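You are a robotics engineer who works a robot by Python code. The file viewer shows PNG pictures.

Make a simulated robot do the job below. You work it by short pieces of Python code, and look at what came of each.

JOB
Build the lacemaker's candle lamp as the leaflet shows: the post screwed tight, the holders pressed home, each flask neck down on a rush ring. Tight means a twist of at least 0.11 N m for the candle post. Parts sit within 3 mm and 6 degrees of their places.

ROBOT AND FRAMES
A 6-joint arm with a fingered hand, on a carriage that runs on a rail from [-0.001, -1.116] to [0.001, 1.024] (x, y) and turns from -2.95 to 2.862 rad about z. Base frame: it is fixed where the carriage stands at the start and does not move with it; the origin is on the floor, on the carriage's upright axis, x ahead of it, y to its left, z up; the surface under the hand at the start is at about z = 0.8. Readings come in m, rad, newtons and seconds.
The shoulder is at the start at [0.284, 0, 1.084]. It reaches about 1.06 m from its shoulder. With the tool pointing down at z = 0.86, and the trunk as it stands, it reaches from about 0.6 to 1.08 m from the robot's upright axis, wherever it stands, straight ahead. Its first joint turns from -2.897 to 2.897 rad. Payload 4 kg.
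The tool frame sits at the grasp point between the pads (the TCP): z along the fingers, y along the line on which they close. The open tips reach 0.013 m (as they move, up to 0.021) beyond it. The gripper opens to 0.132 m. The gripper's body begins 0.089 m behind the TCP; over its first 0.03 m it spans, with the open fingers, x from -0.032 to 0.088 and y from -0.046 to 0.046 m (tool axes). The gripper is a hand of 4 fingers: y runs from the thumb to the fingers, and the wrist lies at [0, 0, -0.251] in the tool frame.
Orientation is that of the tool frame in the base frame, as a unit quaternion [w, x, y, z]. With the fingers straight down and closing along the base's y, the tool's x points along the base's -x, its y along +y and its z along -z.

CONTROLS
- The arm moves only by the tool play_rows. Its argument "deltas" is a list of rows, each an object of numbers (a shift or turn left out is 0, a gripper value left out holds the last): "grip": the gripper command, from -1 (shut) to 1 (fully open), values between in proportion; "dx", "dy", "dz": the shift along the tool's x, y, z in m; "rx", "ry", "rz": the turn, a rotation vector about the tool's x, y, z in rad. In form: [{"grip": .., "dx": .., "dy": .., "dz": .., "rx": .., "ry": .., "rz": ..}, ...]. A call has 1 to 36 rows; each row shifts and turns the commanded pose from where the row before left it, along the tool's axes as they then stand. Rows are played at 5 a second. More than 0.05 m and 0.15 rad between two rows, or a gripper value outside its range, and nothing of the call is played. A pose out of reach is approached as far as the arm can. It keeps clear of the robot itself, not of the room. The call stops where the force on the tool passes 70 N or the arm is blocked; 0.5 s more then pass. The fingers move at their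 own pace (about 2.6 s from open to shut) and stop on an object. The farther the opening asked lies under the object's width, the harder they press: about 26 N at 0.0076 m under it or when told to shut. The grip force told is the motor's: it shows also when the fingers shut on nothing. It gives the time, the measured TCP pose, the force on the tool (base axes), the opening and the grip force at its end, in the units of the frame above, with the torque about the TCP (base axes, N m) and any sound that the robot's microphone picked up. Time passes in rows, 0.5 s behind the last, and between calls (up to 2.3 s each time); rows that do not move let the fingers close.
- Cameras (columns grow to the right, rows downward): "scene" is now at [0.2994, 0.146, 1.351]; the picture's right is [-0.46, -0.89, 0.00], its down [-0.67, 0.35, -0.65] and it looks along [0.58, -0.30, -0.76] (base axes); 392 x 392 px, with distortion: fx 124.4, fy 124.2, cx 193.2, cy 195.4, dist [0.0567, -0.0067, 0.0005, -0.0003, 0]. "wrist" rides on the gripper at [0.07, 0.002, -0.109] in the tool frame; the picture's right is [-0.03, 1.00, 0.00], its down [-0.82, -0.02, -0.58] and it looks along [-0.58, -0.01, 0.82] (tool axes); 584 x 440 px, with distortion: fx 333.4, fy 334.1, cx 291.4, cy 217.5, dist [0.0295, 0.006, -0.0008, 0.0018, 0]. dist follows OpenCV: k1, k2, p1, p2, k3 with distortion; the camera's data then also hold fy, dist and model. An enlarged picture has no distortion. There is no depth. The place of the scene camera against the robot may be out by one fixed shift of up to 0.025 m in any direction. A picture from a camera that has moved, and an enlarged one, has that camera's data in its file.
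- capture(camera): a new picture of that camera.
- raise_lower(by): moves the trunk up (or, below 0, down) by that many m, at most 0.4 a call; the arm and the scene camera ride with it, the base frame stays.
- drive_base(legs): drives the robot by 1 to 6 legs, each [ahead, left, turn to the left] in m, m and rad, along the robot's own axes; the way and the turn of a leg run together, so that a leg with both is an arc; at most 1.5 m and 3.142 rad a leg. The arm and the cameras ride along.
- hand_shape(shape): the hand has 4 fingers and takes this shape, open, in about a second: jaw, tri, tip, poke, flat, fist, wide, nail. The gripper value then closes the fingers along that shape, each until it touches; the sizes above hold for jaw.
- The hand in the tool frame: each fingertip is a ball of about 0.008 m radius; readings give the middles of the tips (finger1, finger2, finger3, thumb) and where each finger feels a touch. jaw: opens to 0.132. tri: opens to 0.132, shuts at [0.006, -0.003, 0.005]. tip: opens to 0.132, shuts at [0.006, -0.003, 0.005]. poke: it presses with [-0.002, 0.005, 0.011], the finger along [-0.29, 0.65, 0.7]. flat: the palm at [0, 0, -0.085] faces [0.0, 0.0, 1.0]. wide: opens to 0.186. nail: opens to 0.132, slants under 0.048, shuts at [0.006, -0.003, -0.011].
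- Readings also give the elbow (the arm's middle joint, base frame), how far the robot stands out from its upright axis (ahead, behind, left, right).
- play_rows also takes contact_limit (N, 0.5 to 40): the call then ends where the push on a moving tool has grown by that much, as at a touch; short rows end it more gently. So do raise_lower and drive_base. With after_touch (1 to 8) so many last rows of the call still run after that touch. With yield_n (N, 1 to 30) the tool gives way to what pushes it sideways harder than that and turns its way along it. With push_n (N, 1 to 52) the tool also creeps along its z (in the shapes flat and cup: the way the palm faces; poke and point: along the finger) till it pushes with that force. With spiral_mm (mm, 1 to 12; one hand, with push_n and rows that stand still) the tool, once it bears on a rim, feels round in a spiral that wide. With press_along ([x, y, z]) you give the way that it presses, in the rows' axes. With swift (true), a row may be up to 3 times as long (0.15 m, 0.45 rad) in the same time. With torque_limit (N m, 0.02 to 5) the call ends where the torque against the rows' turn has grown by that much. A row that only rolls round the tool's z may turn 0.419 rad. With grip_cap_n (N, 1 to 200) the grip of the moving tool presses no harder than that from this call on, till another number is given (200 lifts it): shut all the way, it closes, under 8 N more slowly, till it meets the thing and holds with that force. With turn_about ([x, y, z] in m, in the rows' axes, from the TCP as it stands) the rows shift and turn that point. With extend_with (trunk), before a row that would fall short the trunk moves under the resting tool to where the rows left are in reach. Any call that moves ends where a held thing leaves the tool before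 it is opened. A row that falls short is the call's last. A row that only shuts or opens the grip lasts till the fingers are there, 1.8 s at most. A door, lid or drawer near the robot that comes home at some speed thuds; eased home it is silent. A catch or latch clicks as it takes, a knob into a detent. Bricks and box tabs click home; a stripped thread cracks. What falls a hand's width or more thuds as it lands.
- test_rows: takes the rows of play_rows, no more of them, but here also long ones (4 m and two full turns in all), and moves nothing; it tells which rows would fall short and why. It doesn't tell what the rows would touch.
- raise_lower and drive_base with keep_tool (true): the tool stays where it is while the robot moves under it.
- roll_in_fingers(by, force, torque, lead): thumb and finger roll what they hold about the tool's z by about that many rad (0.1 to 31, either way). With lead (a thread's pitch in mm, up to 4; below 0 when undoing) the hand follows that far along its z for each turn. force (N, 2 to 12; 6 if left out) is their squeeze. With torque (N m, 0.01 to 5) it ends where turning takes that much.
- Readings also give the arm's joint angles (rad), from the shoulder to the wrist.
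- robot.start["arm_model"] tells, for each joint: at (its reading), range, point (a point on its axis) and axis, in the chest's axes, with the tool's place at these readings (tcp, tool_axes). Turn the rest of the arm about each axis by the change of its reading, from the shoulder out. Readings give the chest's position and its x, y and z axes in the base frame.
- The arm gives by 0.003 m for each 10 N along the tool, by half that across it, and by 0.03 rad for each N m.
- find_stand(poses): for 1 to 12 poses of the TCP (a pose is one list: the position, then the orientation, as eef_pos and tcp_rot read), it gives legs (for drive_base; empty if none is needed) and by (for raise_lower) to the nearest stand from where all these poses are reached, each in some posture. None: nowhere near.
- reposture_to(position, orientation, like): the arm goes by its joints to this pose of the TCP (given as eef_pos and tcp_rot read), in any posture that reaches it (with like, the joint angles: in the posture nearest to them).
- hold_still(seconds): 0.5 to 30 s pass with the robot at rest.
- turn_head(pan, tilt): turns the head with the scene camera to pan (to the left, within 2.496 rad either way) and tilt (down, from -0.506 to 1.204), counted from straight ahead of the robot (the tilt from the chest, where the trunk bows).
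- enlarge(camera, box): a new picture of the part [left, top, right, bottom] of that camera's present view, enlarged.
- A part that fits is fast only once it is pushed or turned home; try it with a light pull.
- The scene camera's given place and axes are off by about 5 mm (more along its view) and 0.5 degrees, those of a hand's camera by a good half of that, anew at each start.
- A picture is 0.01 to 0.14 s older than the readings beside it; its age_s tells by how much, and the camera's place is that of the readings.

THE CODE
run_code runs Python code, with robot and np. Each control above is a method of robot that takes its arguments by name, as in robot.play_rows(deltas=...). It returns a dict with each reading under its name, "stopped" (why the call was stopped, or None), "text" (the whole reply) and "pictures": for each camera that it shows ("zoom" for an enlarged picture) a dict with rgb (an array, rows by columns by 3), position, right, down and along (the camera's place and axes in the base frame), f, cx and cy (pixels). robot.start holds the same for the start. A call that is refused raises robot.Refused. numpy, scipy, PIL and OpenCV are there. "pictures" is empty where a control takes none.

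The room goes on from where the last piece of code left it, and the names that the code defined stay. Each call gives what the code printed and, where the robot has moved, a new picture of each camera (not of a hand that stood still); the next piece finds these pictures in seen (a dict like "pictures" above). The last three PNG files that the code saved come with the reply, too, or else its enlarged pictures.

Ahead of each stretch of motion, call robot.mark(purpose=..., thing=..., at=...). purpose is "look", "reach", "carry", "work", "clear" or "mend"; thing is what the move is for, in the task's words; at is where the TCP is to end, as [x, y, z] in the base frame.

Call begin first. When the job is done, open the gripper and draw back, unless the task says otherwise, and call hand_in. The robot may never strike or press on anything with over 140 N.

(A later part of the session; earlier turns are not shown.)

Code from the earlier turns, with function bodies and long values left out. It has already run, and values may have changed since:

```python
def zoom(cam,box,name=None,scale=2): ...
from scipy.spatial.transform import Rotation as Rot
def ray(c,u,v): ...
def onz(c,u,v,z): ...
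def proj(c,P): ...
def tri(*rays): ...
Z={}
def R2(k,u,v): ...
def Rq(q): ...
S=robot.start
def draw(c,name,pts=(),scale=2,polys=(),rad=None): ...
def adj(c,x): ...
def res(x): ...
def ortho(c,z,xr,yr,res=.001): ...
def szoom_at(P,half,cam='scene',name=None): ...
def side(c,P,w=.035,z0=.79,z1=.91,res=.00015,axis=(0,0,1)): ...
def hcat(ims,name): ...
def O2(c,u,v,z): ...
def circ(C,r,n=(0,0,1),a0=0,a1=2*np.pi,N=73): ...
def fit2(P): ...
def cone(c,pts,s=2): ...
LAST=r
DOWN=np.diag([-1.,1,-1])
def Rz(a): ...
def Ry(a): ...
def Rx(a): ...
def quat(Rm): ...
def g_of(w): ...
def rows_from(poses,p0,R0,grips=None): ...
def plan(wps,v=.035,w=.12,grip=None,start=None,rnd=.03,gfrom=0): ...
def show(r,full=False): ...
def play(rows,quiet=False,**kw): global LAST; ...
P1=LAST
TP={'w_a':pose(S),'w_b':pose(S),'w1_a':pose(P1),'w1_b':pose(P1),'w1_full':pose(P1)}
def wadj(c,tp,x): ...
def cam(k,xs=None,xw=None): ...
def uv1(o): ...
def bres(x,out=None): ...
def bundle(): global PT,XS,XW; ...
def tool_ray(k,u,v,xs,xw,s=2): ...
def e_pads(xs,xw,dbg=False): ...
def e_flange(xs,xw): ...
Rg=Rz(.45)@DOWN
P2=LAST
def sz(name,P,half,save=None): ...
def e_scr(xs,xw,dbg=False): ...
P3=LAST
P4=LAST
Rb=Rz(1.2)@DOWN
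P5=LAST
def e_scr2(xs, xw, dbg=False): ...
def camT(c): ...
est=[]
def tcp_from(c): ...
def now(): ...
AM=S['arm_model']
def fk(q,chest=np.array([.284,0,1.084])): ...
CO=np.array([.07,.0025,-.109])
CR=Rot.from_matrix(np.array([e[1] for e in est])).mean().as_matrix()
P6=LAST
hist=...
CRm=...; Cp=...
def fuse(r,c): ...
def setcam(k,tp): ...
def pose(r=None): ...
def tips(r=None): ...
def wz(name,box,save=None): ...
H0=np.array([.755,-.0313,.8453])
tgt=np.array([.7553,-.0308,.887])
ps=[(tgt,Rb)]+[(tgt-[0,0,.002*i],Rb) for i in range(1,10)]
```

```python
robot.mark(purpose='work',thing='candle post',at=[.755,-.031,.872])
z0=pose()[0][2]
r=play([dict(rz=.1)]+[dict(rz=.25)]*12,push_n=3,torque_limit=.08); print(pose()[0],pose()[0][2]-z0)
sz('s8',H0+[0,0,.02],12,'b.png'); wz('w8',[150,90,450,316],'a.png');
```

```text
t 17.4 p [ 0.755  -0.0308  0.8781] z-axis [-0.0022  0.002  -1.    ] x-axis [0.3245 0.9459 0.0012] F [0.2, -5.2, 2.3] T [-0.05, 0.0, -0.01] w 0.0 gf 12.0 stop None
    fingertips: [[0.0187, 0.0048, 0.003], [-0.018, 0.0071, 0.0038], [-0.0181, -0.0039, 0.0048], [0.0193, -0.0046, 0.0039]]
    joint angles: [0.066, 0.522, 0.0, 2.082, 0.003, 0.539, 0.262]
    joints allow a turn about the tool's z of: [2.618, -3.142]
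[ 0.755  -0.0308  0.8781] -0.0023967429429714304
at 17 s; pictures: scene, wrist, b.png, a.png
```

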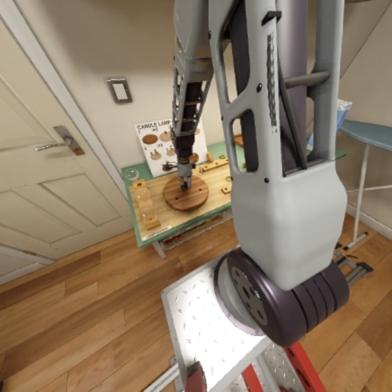

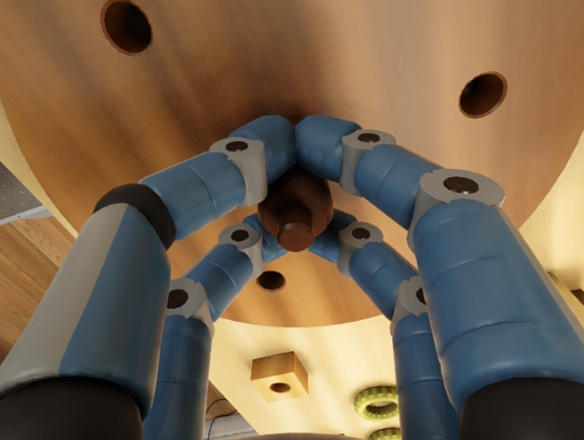

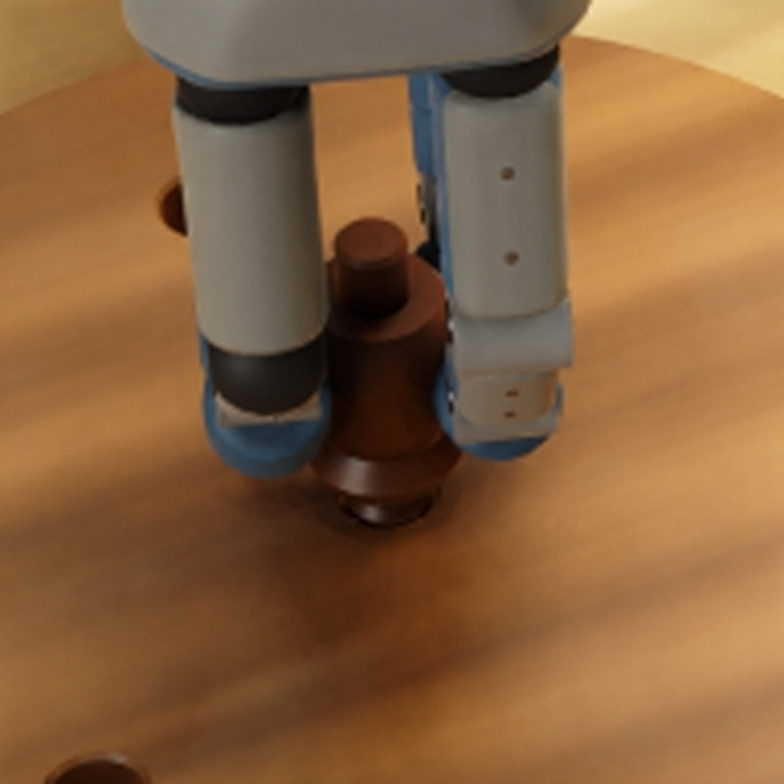

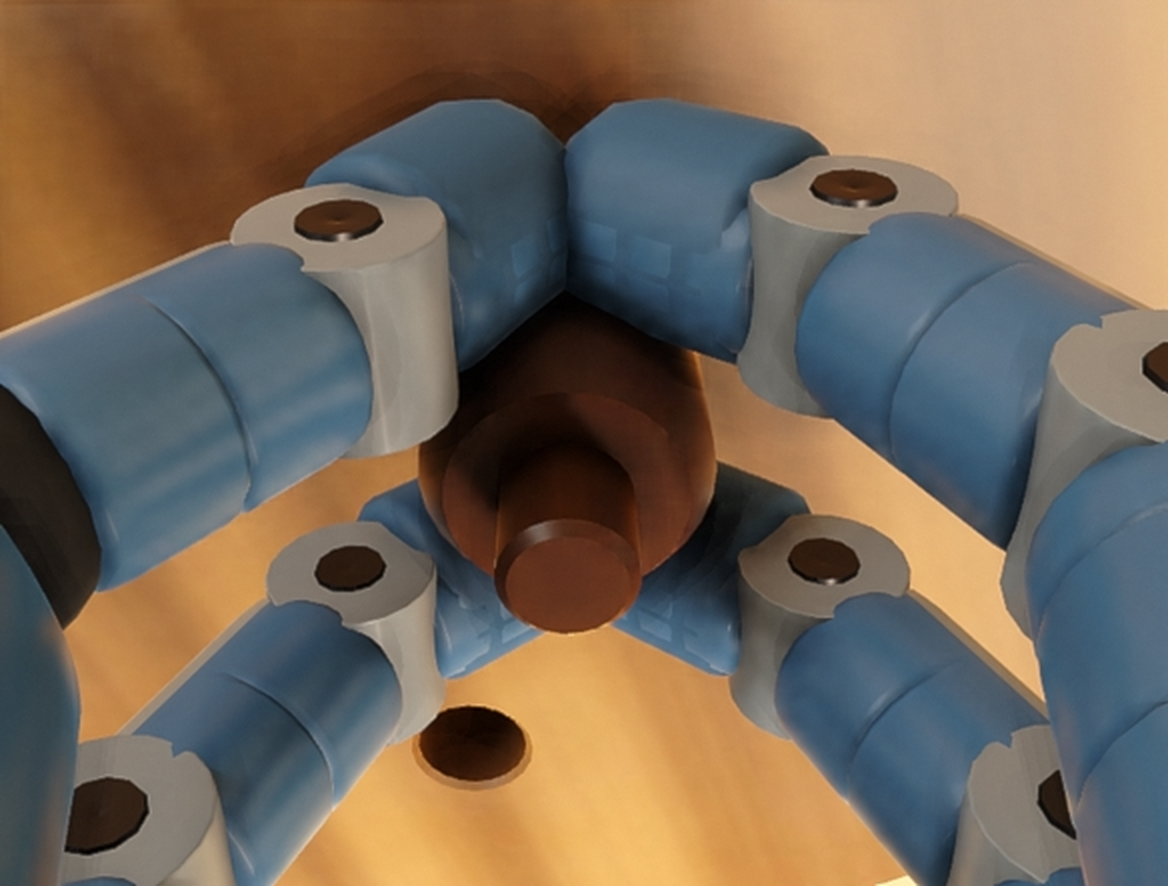

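```python
p,Rm=pose(); d=Rm.T@np.array([0,-.0007,0]); z0=p[2]
r=play([dict(dx=d[0],dy=d[1],rz=.1)]+[dict(rz=.25)]*9+[dict(rz=.15)],push_n=3,torque_limit=.08); print(pose()[0],pose()[0][2]-z0)
c=sz('s9',H0+[0,0,.02],12,'b.png'); side(c,H0,z0=.83,z1=.92,res=.0001).save('a.png')
```

```text
t 20.1 p [ 0.7559 -0.0303  0.8762] z-axis [ 0.0026  0.0062 -1.    ] x-axis [ 0.3071 -0.9517 -0.0051] F [-1.2, -2.0, 2.9] T [0.02, -0.01, -0.02] w 0.0 gf 12.0 stop None
    fingertips: [[0.0187, 0.0048, 0.003], [-0.018, 0.0071, 0.0038], [-0.0181, -0.0039, 0.0048], [0.0193, -0.0046, 0.0039]]
    joint angles: [0.068, 0.524, 0.0, 2.086, 0.012, 0.529, 2.751]
    joints allow a turn about the tool's z of: [0.175, -5.76]
[ 0.7559 -0.0303  0.8762] -0.0018673176234944577
at 20 s; pictures: scene, wrist, b.png, a.png
```

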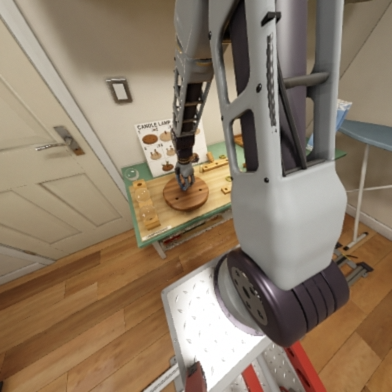

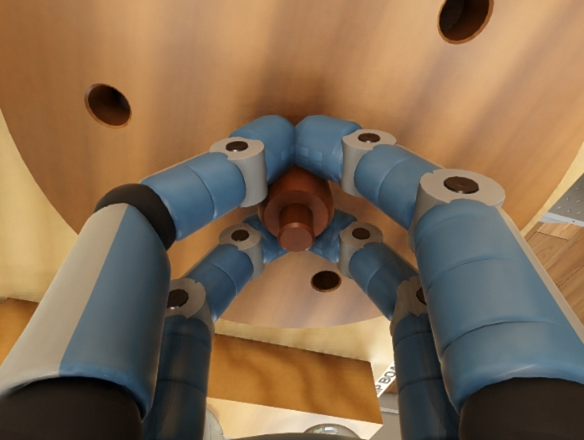

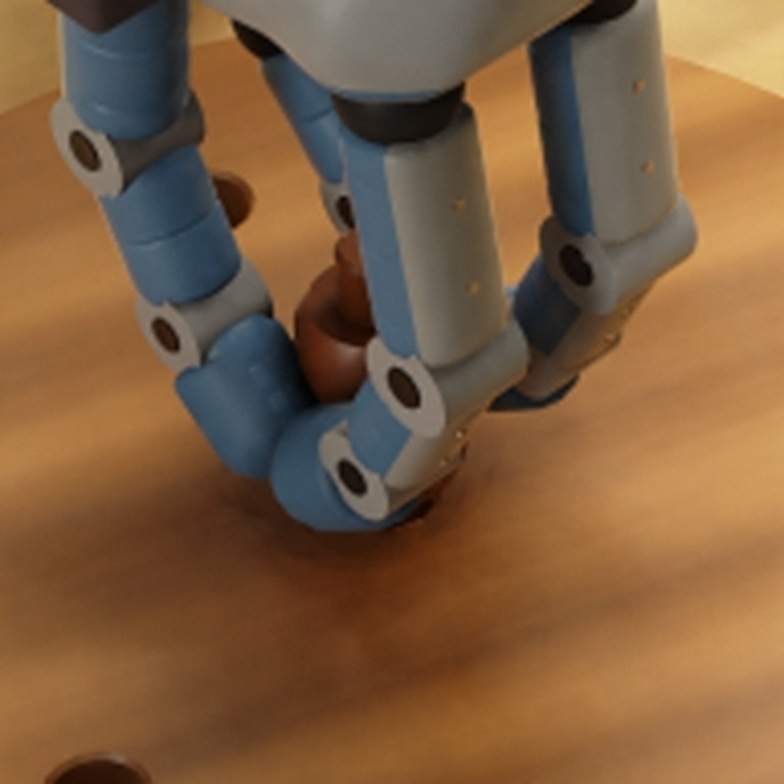

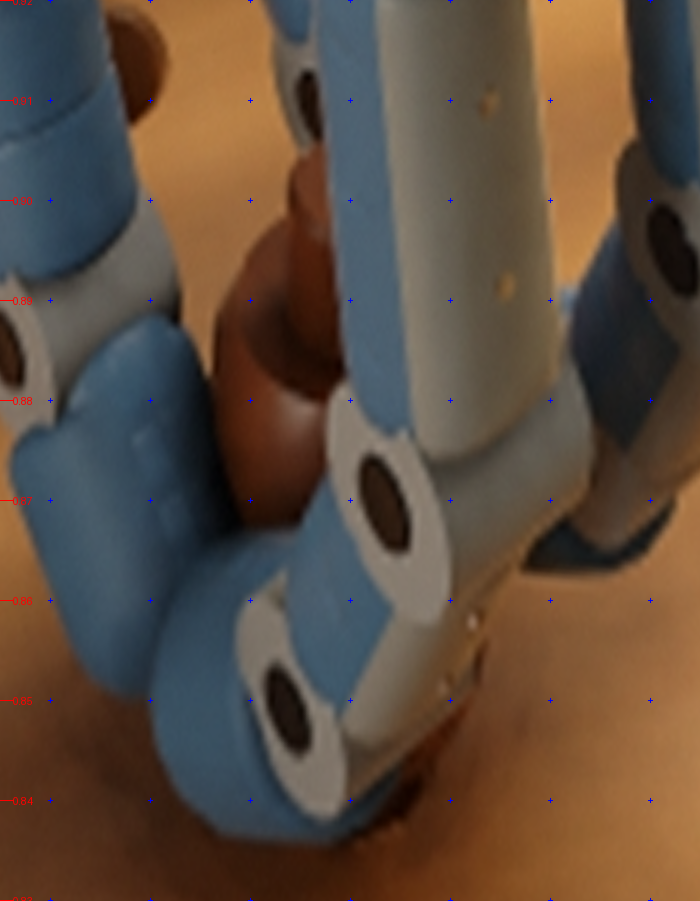

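```python
g=g_of(.03)
r=play([dict(grip=g)]+[dict(rz=-.2)]+[dict(rz=-.4)]*13+[dict(rz=-.2)])
c=sz('s10',H0+[0,0,.02],12,'b.png'); side(c,H0,z0=.83,z1=.92,res=.0001).save('a.png'); wz('w10',[150,90,450,316],'c.png'); print(pose()[0])
```

```text
t 25.2 p [ 0.7547 -0.0303  0.8763] z-axis [-0.0031  0.0022 -1.    ] x-axis [-0.3555 -0.9347 -0.0009] F [0.2, 0.1, 0.6] T [0.0, 0.0, -0.02] w 0.0291 gf 0.1 stop None
    fingertips: [[0.0188, 0.0223, 0.0062], [-0.0184, 0.0224, 0.0059], [-0.0183, -0.0232, 0.0049], [0.0189, -0.023, 0.005]]
    joint angles: [0.065, 0.525, 0.0, 2.084, 0.003, 0.536, -2.845]
    joints allow a turn about the tool's z of: [5.76, -0.175]
[ 0.7547 -0.0303  0.8763]
at 25 s; pictures: scene, wrist, b.png, a.png, c.png
```

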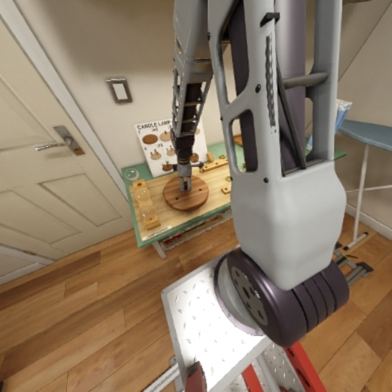

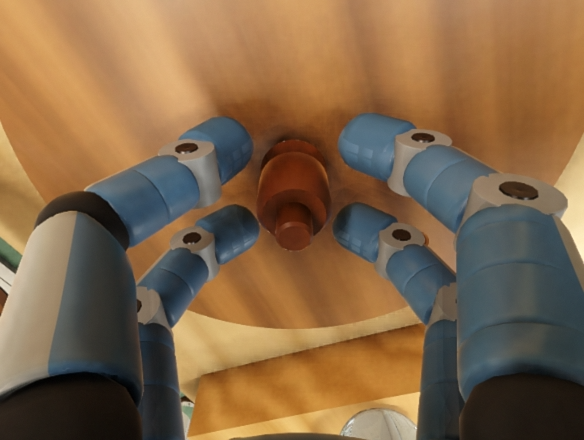

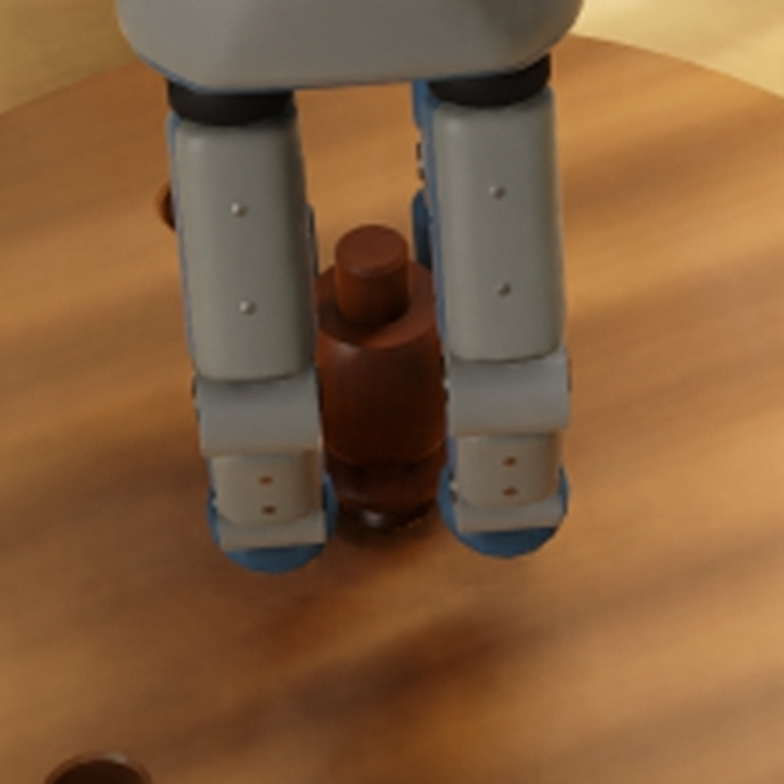

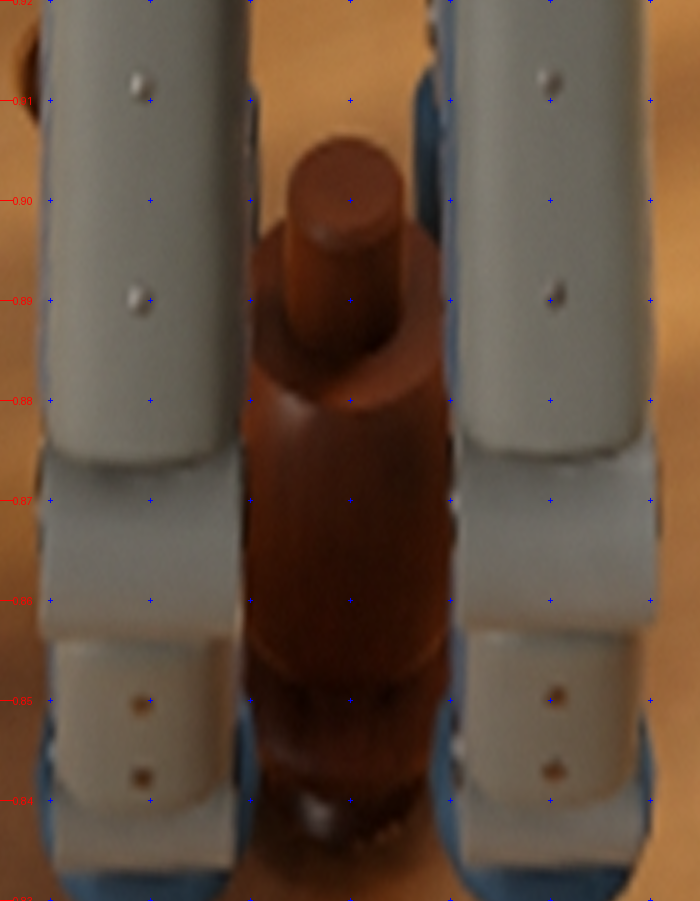

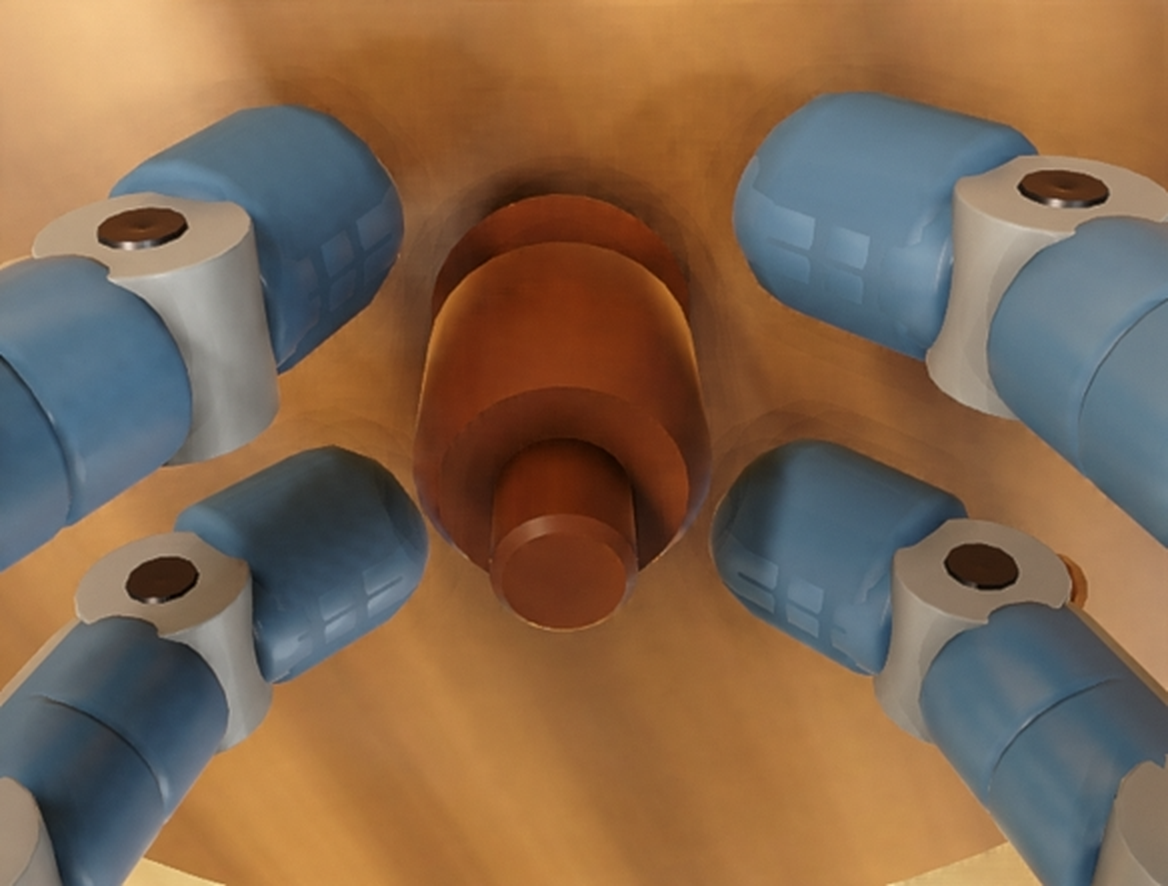

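```python
p,Rm=pose(); 
rows=rows_from([(np.array([.7551,-.0309,p[2]]),Rb)],p,Rm); rows[0]['grip']=-1
r=play(rows+[dict(grip=-1)]*5,grip_cap_n=12); z0=pose()[0][2]
r=play([dict(rz=.15)]+[dict(rz=.3)]*18+[dict(rz=.1)],push_n=3,torque_limit=.08); print(pose()[0],pose()[0][2]-z0)
```

```text
t 27.1 p [ 0.7544 -0.0305  0.8749] z-axis [-0.004   0.0017 -1.    ] x-axis [-0.3701 -0.929  -0.0001] F [-2.1, 0.1, 0.1] T [-0.02, 0.01, 0.01] w 0.0002 gf 8.5 stop None
    mean force: [-0.2, -0.22, 0.14]
    fingertips: [[0.0184, 0.0069, 0.0048], [-0.0188, 0.0059, 0.0037], [-0.0179, -0.0059, 0.0041], [0.019, -0.0058, 0.0048]]
    joint angles: [0.066, 0.527, 0.0, 2.084, 0.002, 0.536, -2.831]
    joints allow a turn about the tool's z of: [5.76, -0.175]
t 31.5 p [ 0.7552 -0.0308  0.8704] z-axis [ 0.0012  0.001  -1.    ] x-axis [ 0.2462 -0.9692 -0.0006] F [-0.8, -0.5, 3.8] T [-0.05, -0.02, 0.04] w 0.0002 gf 12.2 stop None
    fingertips: [[0.0181, 0.0046, 0.0046], [-0.0188, 0.0059, 0.0037], [-0.018, -0.0055, 0.0042], [0.019, -0.0058, 0.0048]]
    joint angles: [0.066, 0.536, 0.0, 2.087, 0.002, 0.518, 2.826]
    joints allow a turn about the tool's z of: [0.175, -5.76]
[ 0.7552 -0.0308  0.8704] -0.0045223659892954515
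at 31 s; pictures: scene, wrist
```

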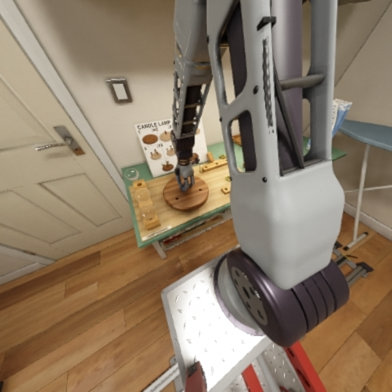

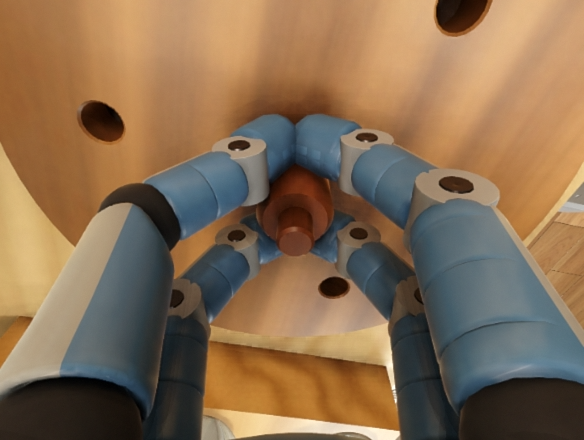

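```python
r=play([dict(grip=g)]+[dict(rz=-.2,dz=-.001)]+[dict(rz=-.4)]*13+[dict(rz=-.25)])
c=sz('s11',H0+[0,0,.02],12); hcat([side(cam('s10'),H0,z0=.83,z1=.92,res=.0001),side(c,H0,z0=.83,z1=.92,res=.0001)],'a.png'); wz('w11',[150,90,450,316]); print(pose()[0])
```

```text
t 35.8 p [ 0.7555 -0.0306  0.8703] z-axis [-0.001   0.0038 -1.    ] x-axis [-0.3666 -0.9304 -0.0032] F [1.2, 0.3, -0.4] T [0.02, -0.03, -0.01] w 0.0313 gf 0.1 stop None
    fingertips: [[0.0182, 0.0229, 0.0052], [-0.0179, 0.0229, 0.0052], [-0.0187, -0.0243, 0.0047], [0.0192, -0.0228, 0.0046]]
    joint angles: [0.066, 0.536, 0.0, 2.086, 0.007, 0.522, -2.838]
    joints allow a turn about the tool's z of: [5.76, -0.175]
[ 0.7555 -0.0306  0.8703]
at 36 s; pictures: scene, wrist, a.png
```

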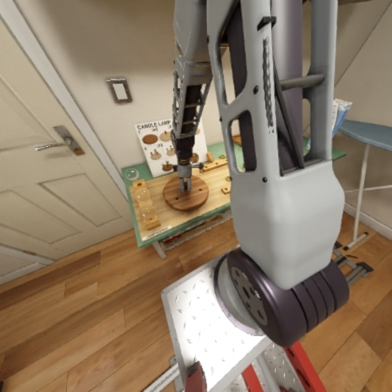

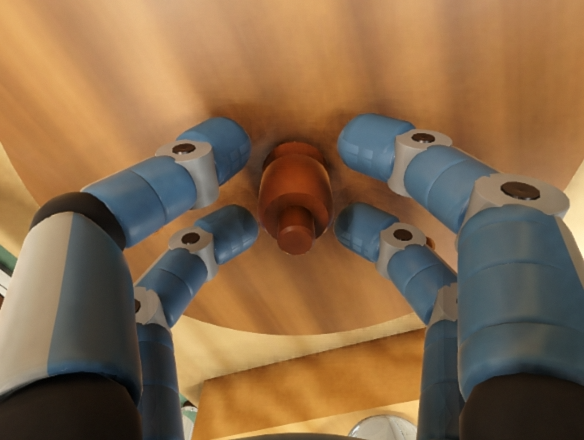

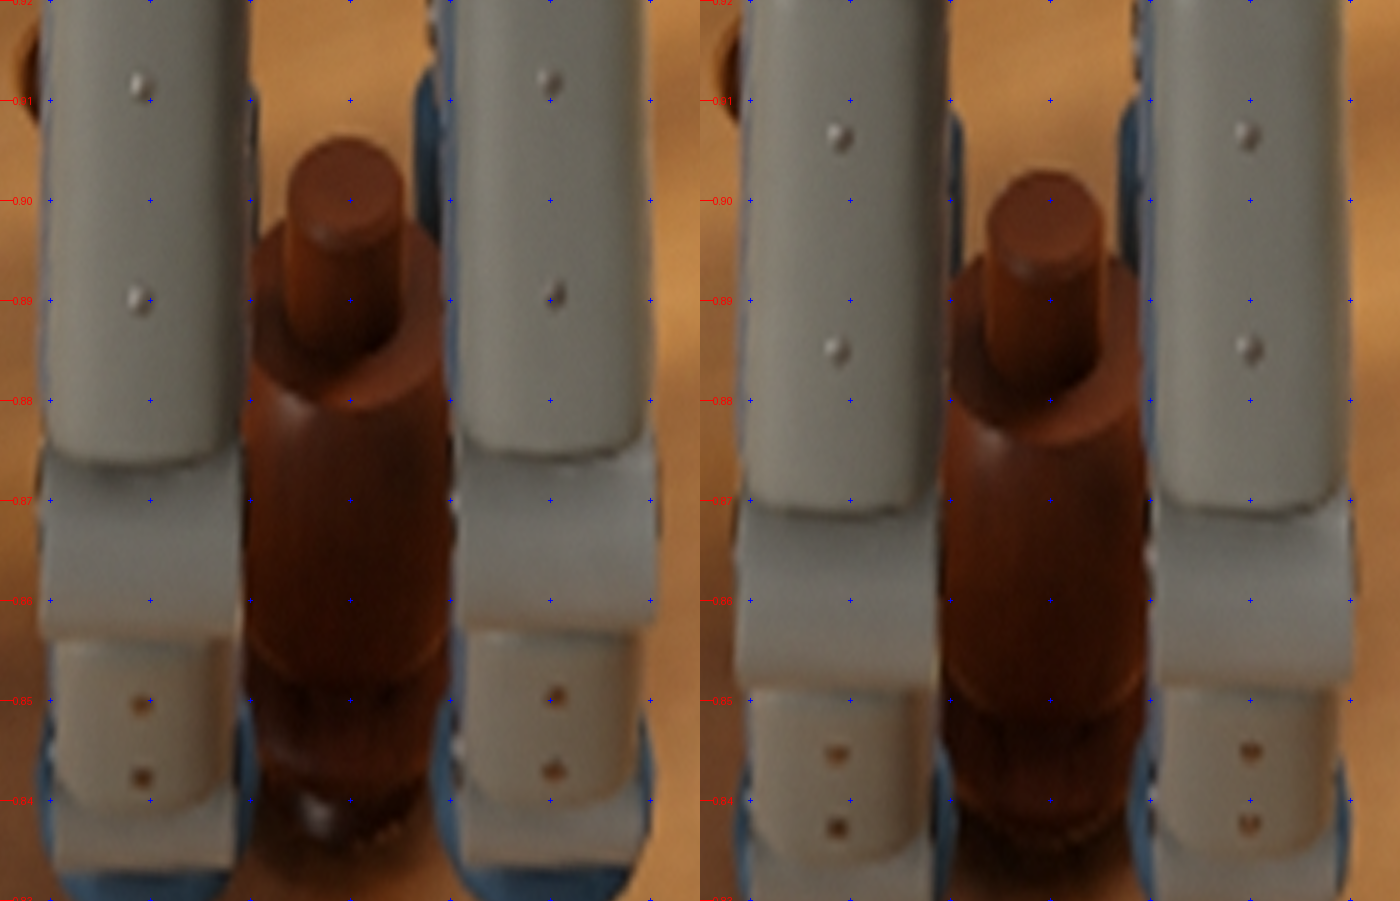

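```python
p,Rm=pose(); 
rows=rows_from([(np.array([.7551,-.0309,.873]),Rb)],p,Rm); rows[0]['grip']=-1
r=play(rows+[dict(grip=-1)]*6,grip_cap_n=12); z0=pose()[0][2]
r=play([dict(rz=.157)]*36,push_n=3,torque_limit=.09); print(pose()[0],pose()[0][2]-z0)
```

```text
t 37.6 p [ 0.7552 -0.0312  0.8726] z-axis [-0.0013 -0.0007 -1.    ] x-axis [-0.3642 -0.9313  0.0011] F [0.4, 1.5, 0.2] T [0.03, -0.01, 0.0] w 0.0001 gf 8.7 stop None
    mean force: [-0.05, 0.47, -0.26]
    fingertips: [[0.0179, 0.0061, 0.0042], [-0.0183, 0.0064, 0.0042], [-0.018, -0.0067, 0.0037], [0.0189, -0.0061, 0.0036]]
    joint angles: [0.066, 0.531, 0.0, 2.086, -0.002, 0.527, -2.833]
    joints allow a turn about the tool's z of: [5.76, -0.175]
t 45.3 p [ 0.7556 -0.0312  0.8686] z-axis [-0.001  -0.0033 -1.    ] x-axis [ 0.2473 -0.9689  0.003 ] F [0.8, 0.5, 3.2] T [0.04, 0.01, 0.01] w 0.0001 gf 11.6 stop None
    fingertips: [[0.0184, 0.0046, 0.0038], [-0.0177, 0.0049, 0.0056], [-0.0184, -0.0055, 0.0039], [0.0195, -0.0048, 0.0052]]
    joint angles: [0.065, 0.539, 0.0, 2.086, -0.007, 0.517, 2.834]
    joints allow a turn about the tool's z of: [0.175, -5.76]
[ 0.7556 -0.0312  0.8686] -0.003997927333680873
at 45 s; pictures: scene, wrist
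```

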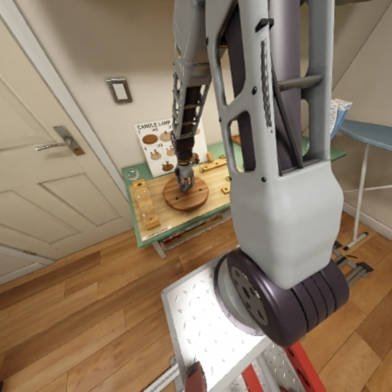

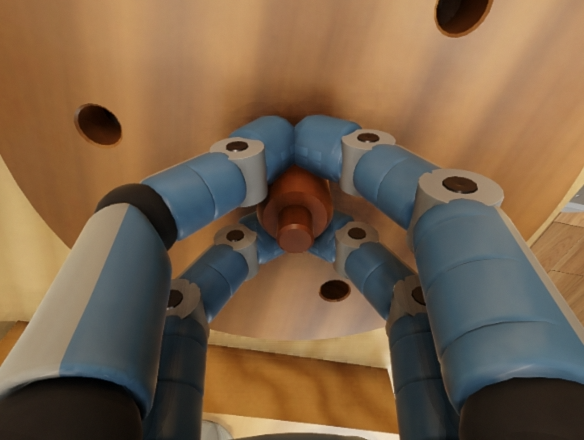

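```python
r=play([dict(grip=g)]+[dict(rz=-.2,dz=-.002)]+[dict(rz=-.4)]*13+[dict(rz=-.25)])
c=sz('s12',H0+[0,0,.02],12); hcat([side(cam('s11'),H0,z0=.82,z1=.91,res=.0001),side(c,H0,z0=.82,z1=.91,res=.0001)],'a.png'); wz('w12',[150,90,450,316]); print(pose()[0])
```

```text
t 49.6 p [ 0.755  -0.0311  0.8695] z-axis [ 0.0025  0.0001 -1.    ] x-axis [-0.3669 -0.9303 -0.001 ] F [0.3, -1.4, 0.2] T [0.01, 0.0, -0.02] w 0.0306 gf 0.1 stop None
    fingertips: [[0.0181, 0.0237, 0.0047], [-0.0186, 0.0232, 0.0048], [-0.0184, -0.023, 0.0056], [0.0186, -0.023, 0.0052]]
    joint angles: [0.066, 0.536, 0.0, 2.089, 0.0, 0.515, -2.833]
    joints allow a turn about the tool's z of: [5.76, -0.175]
[ 0.755  -0.0311  0.8695]
at 50 s; pictures: scene, wrist, a.png
```

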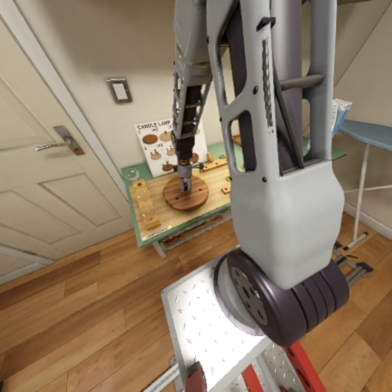

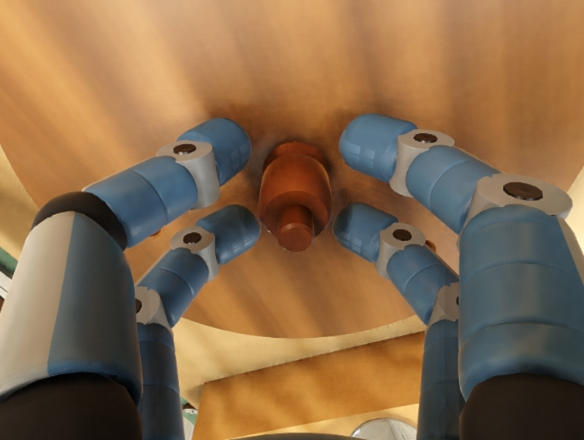

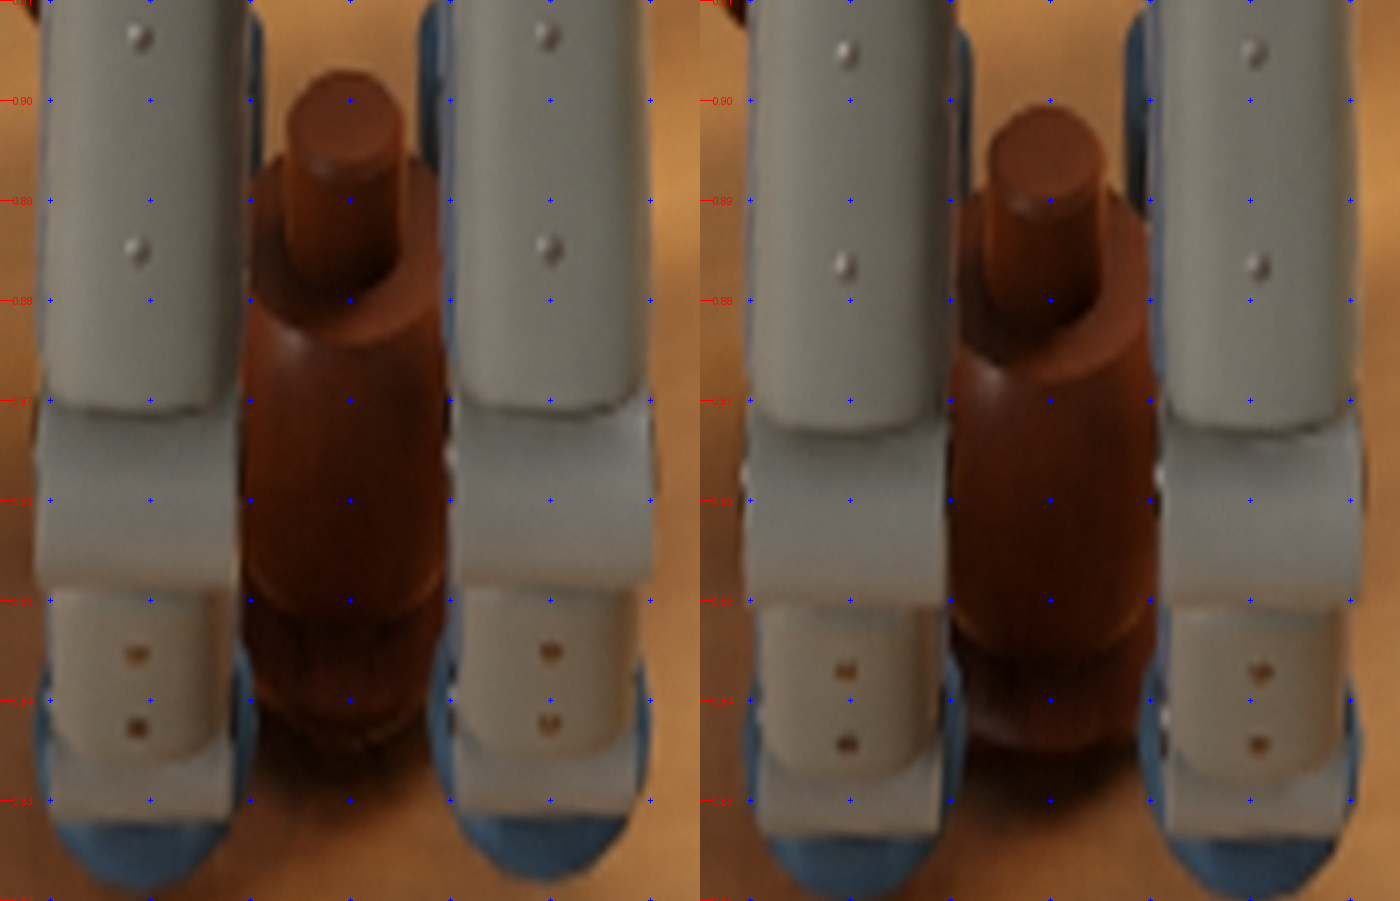

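```python
p,Rm=pose(); 
rows=rows_from([(np.array([.7551,-.0311,.8705]),Rb)],p,Rm); rows[0]['grip']=-1
r=play(rows+[dict(grip=-1)]*6,grip_cap_n=12); z0=pose()[0][2]
r=play([dict(rz=.12)]*36,push_n=3,torque_limit=.09); print(pose()[0],pose()[0][2]-z0)
```

```text
t 51.4 p [ 0.7555 -0.0311  0.8711] z-axis [ 0.0027  0.0002 -1.    ] x-axis [-0.3666 -0.9304 -0.0012] F [0.3, 0.9, 0.6] T [-0.02, 0.01, -0.01] w 0.0 gf 10.9 stop None
    mean force: [0.25, 0.09, 0.15]
    fingertips: [[0.0178, 0.0077, 0.0063], [-0.0177, 0.007, 0.0066], [-0.0178, -0.0088, 0.0068], [0.0194, -0.0062, 0.006]]
    touch: [[0.015, 0.0032, 0.0055], [-0.0126, 0.0048, 0.0057], [-0.0126, -0.0049, 0.0065], [0.0142, -0.0014, 0.0056]]
    joint angles: [0.066, 0.534, 0.0, 2.087, 0.0, 0.518, -2.833]
    joints allow a turn about the tool's z of: [5.76, -0.175]
t 61.8 p [ 0.7544 -0.0306  0.8587] z-axis [-0.005  -0.0011 -1.    ] x-axis [ 0.9998  0.0171 -0.005 ] F [-0.3, -0.2, 3.6] T [0.02, 0.01, 0.0] w 0.0 gf 12.0 stop None
    fingertips: [[0.0178, 0.0074, 0.0039], [-0.018, 0.0059, 0.0051], [-0.0184, -0.0044, 0.0043], [0.0194, -0.0038, 0.0052]]
    joint angles: [0.065, 0.56, 0.0, 2.087, -0.003, 0.499, 1.492]
    joints allow a turn about the tool's z of: [1.396, -4.363]
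[ 0.7544 -0.0306  0.8587] -0.012418584628523521
at 62 s; pictures: scene, wrist
```

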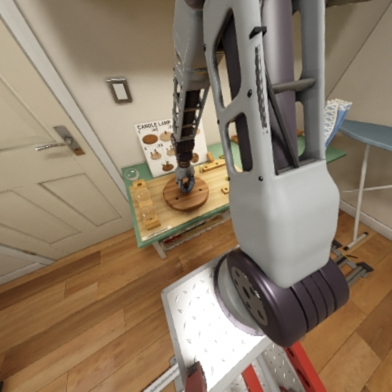

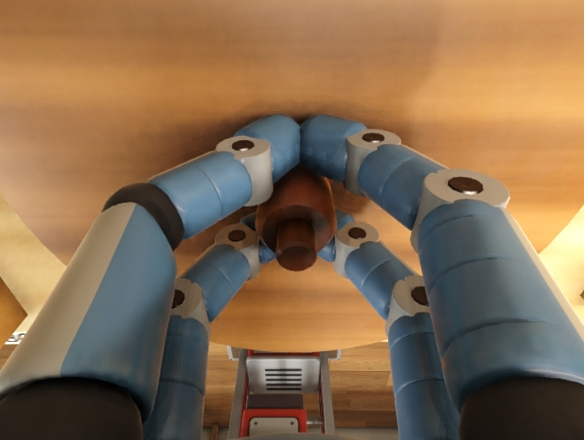

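```python
print(LAST['text'])
c=sz('s13',[.755,-.03,.84],26); 
draw(c,'a.png',[H0,PT['hfar'][0],onz(cam('s5b'),*uv1((0,608,400)),.8454),onz(cam('s5b'),*uv1((0,256,533)),.8454)])
c=wz('w13',[150,90,450,316],'b.png'); p,Rm=pose()
```

```text
t: 61.8
eef_pos: [0.7534, -0.0299, 0.8583]
tcp_rot: [0.001, 1.0, 0.009, -0.003]
ft_force: [-0.3, -0.2, 3.6]
ft_torque: [0.02, 0.01, 0.0]
width: 0.0
gripper_force: 12.0
shape: tip
fingertips: [[0.0178, 0.0074, 0.0039], [-0.018, 0.0059, 0.0051], [-0.0184, -0.0044, 0.0043], [0.0194, -0.0038, 0.0052]]
joint angles: [0.065, 0.56, 0.0, 2.087, -0.003, 0.499, 1.492]
elbow: [0.5419, -0.018, 1.4208]
joints allow a turn about the tool's z of: [1.396, -4.363]
trunk travel left (down, up): [-0.4, 0.228]
robot x, y, heading: [0.0019, 0.001, 0.002]
stands out: [0.85, 0.3, 1.254, 1.346]
chest position: [0.284, 0.0005, 1.0843]
chest axes: [[1.0, 0.0001, 0.0001], [-0.0001, 1.0, 0.0], [-0.0001, 0.0, 1.0]]
head pan, tilt: [-0.475, 0.859]
at 62 s; pictures: a.png, b.png
```

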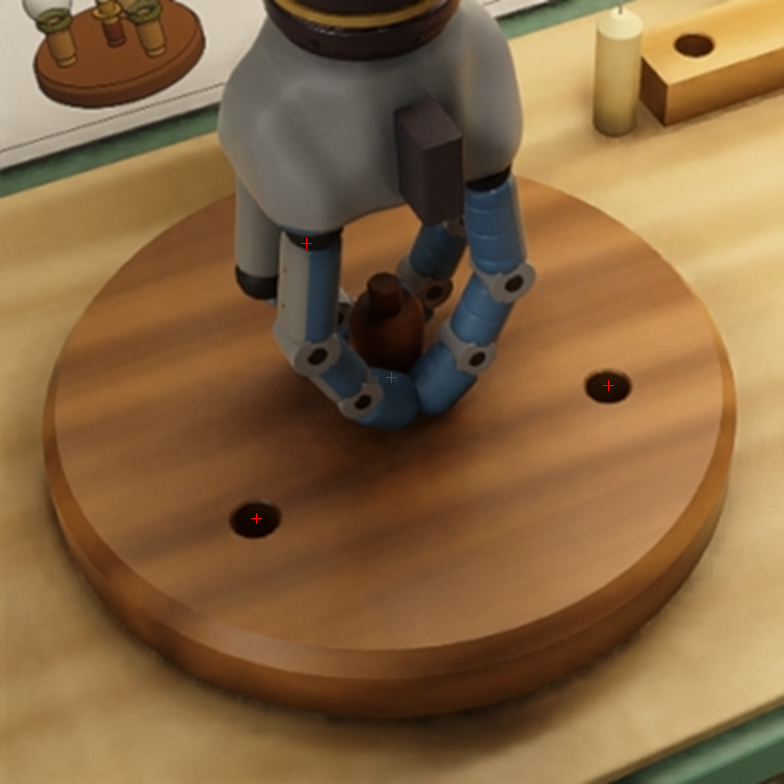

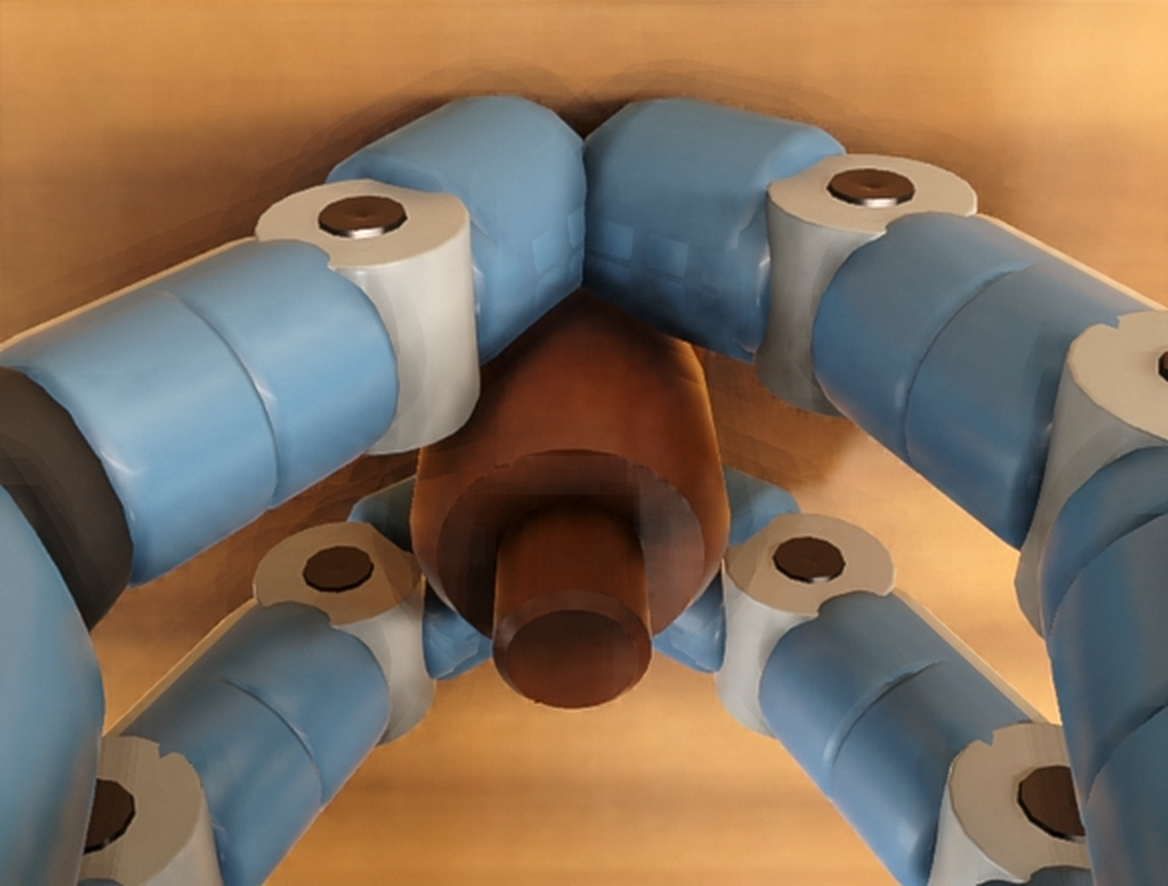

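```python
PA=np.array([.7551,-.0311])
def tcp_for(pt,Rm,off): return np.array(pt,float)-Rm@np.array(off,float)
p,Rm=pose(); y0=np.arctan2((Rm@DOWN.T)[1,0],(Rm@DOWN.T)[0,0]); print(y0)
y0=y0 if y0<0 else y0-2*np.pi
yT=-.35   # yaw to tighten from
rows=[dict(grip=g_of(.046))]
ps=[(np.array([*PA,.866]),Rz(y0)@DOWN)]
n=7
for i in range(1,n+1): ps.append((np.array([*PA,.866]),Rz(y0+(yT-y0)*i/n)@DOWN))
Rt=Rz(yT)@DOWN
ps+= [(tcp_for([*PA,.869],Rt,[.009,0,0]),Rt),(tcp_for([*PA,.872],Rt,[.0182,0,0]),Rt)]
rr=rows_from(ps,p,Rm)
for k in range(1,n+1): rr[k]={'rz':rr[k]['rz']}
r=play(rows+rr)
c=wz('w14',[150,60,450,286],'a.png'); p,Rm=pose(); print(Rm.T@(np.array([*PA,.867])-p))
c=sz('s14',H0+[0,0,.02],12); side(c,H0,z0=.82,z1=.91,res=.0001).save('b.png')
```

```text
-3.124489440680781
t 65.0 p [ 0.7728 -0.0384  0.8719] z-axis [ 0.0008 -0.0007 -1.    ] x-axis [-0.9394  0.3429 -0.001 ] F [-0.6, -0.3, -0.8] T [-0.01, -0.02, -0.04] w 0.0462 gf 0.0 stop None
    fingertips: [[0.0181, 0.0314, 0.0046], [-0.0181, 0.0309, 0.0047], [-0.0176, -0.0311, 0.0047], [0.0192, -0.0308, 0.005]]
    joint angles: [0.077, 0.559, 0.0, 2.03, 0.0, 0.553, -1.299]
    joints allow a turn about the tool's z of: [4.189, -1.571]
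[0.0192 0.0008 0.0049]
at 65 s; pictures: scene, wrist, a.png, b.png
```

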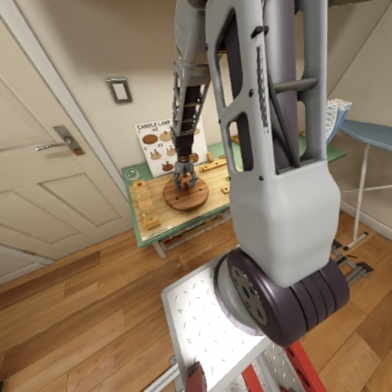

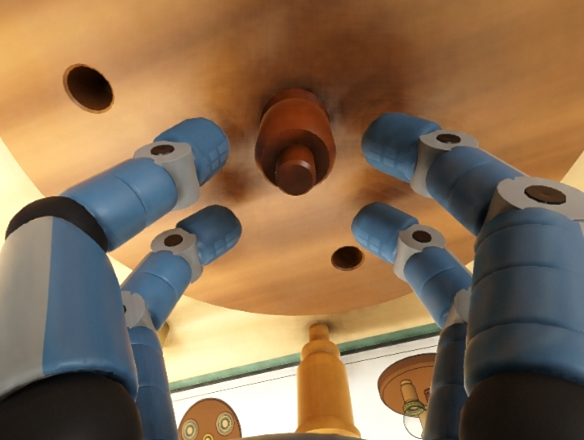

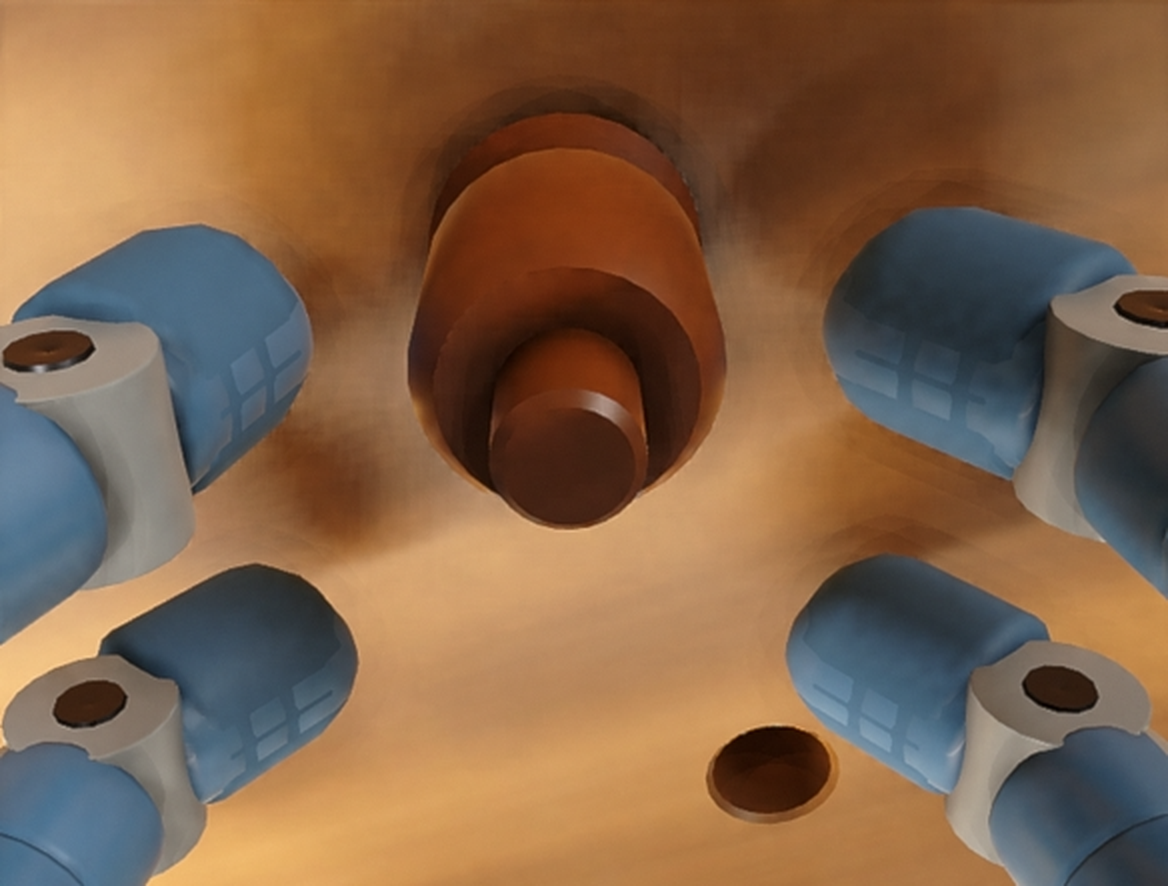

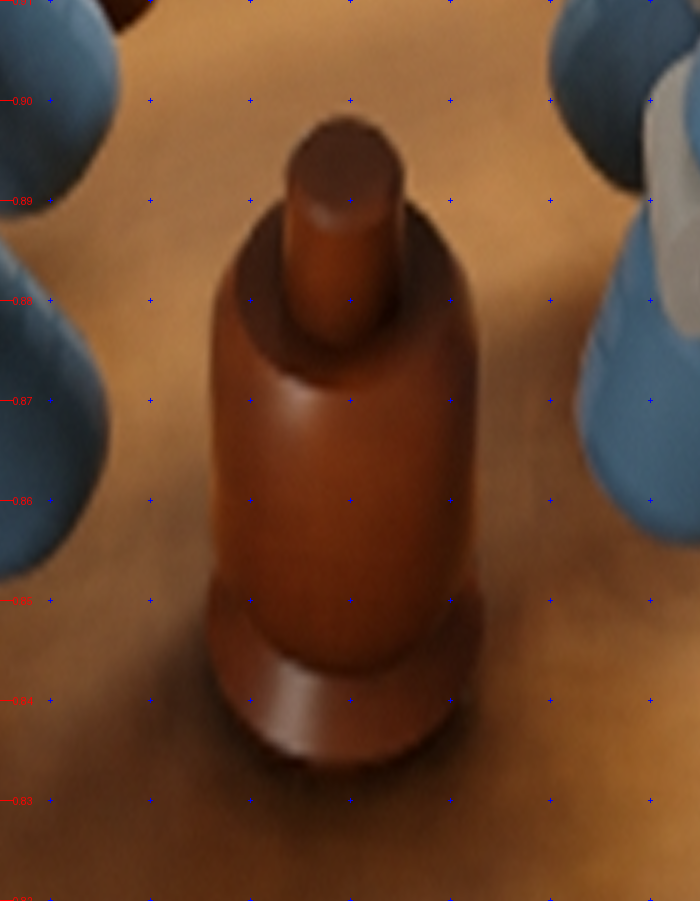

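```python
q=onz(cam('w14'),*uv1((0,567,465)),.8932); p,Rm=pose(); print(q,Rm.T@(q-p))
for k,uv,z in[('w10',(564,578),.9015)]: print(onz(cam(k),*uv1((0,*uv)),z))
off=Rm.T@(np.array([(q[0]+PA[0])/2,(q[1]+PA[1])/2,.867])-p); print(off)
robot.mark(purpose='work',thing='candle post',at=[.772,-.038,.872])
r=play([dict(dx=off[0]-.0185,dy=off[1]*.7,grip=-1)]+[dict(grip=-1)]*6,grip_cap_n=200)
```

```text
[ 0.7562 -0.0321  0.8932] [ 0.0178  0.0002 -0.0213]
[ 0.7557 -0.0292  0.9015]
[0.0185 0.0005 0.0049]
t 67.4 p [ 0.7726 -0.0382  0.8717] z-axis [ 0.0021 -0.001  -1.    ] x-axis [-0.939   0.3439 -0.0023] F [0.2, -1.2, -0.2] T [-0.01, -0.03, 0.05] w 0.0137 gf 25.5 stop None
    mean force: [0.19, -0.28, 0.12]
    fingertips: [[0.0177, 0.0174, 0.004], [-0.0181, 0.0045, 0.0039], [-0.0183, -0.0041, 0.003], [0.0186, -0.0175, 0.0049]]
    touch: [[0.0179, 0.0122, 0.0046], -, -, [0.0192, -0.0123, 0.005]]
    joint angles: [0.077, 0.559, 0.0, 2.032, -0.002, 0.55, -1.295]
    joints allow a turn about the tool's z of: [4.189, -1.571]
at 67 s; pictures: scene, wrist
```

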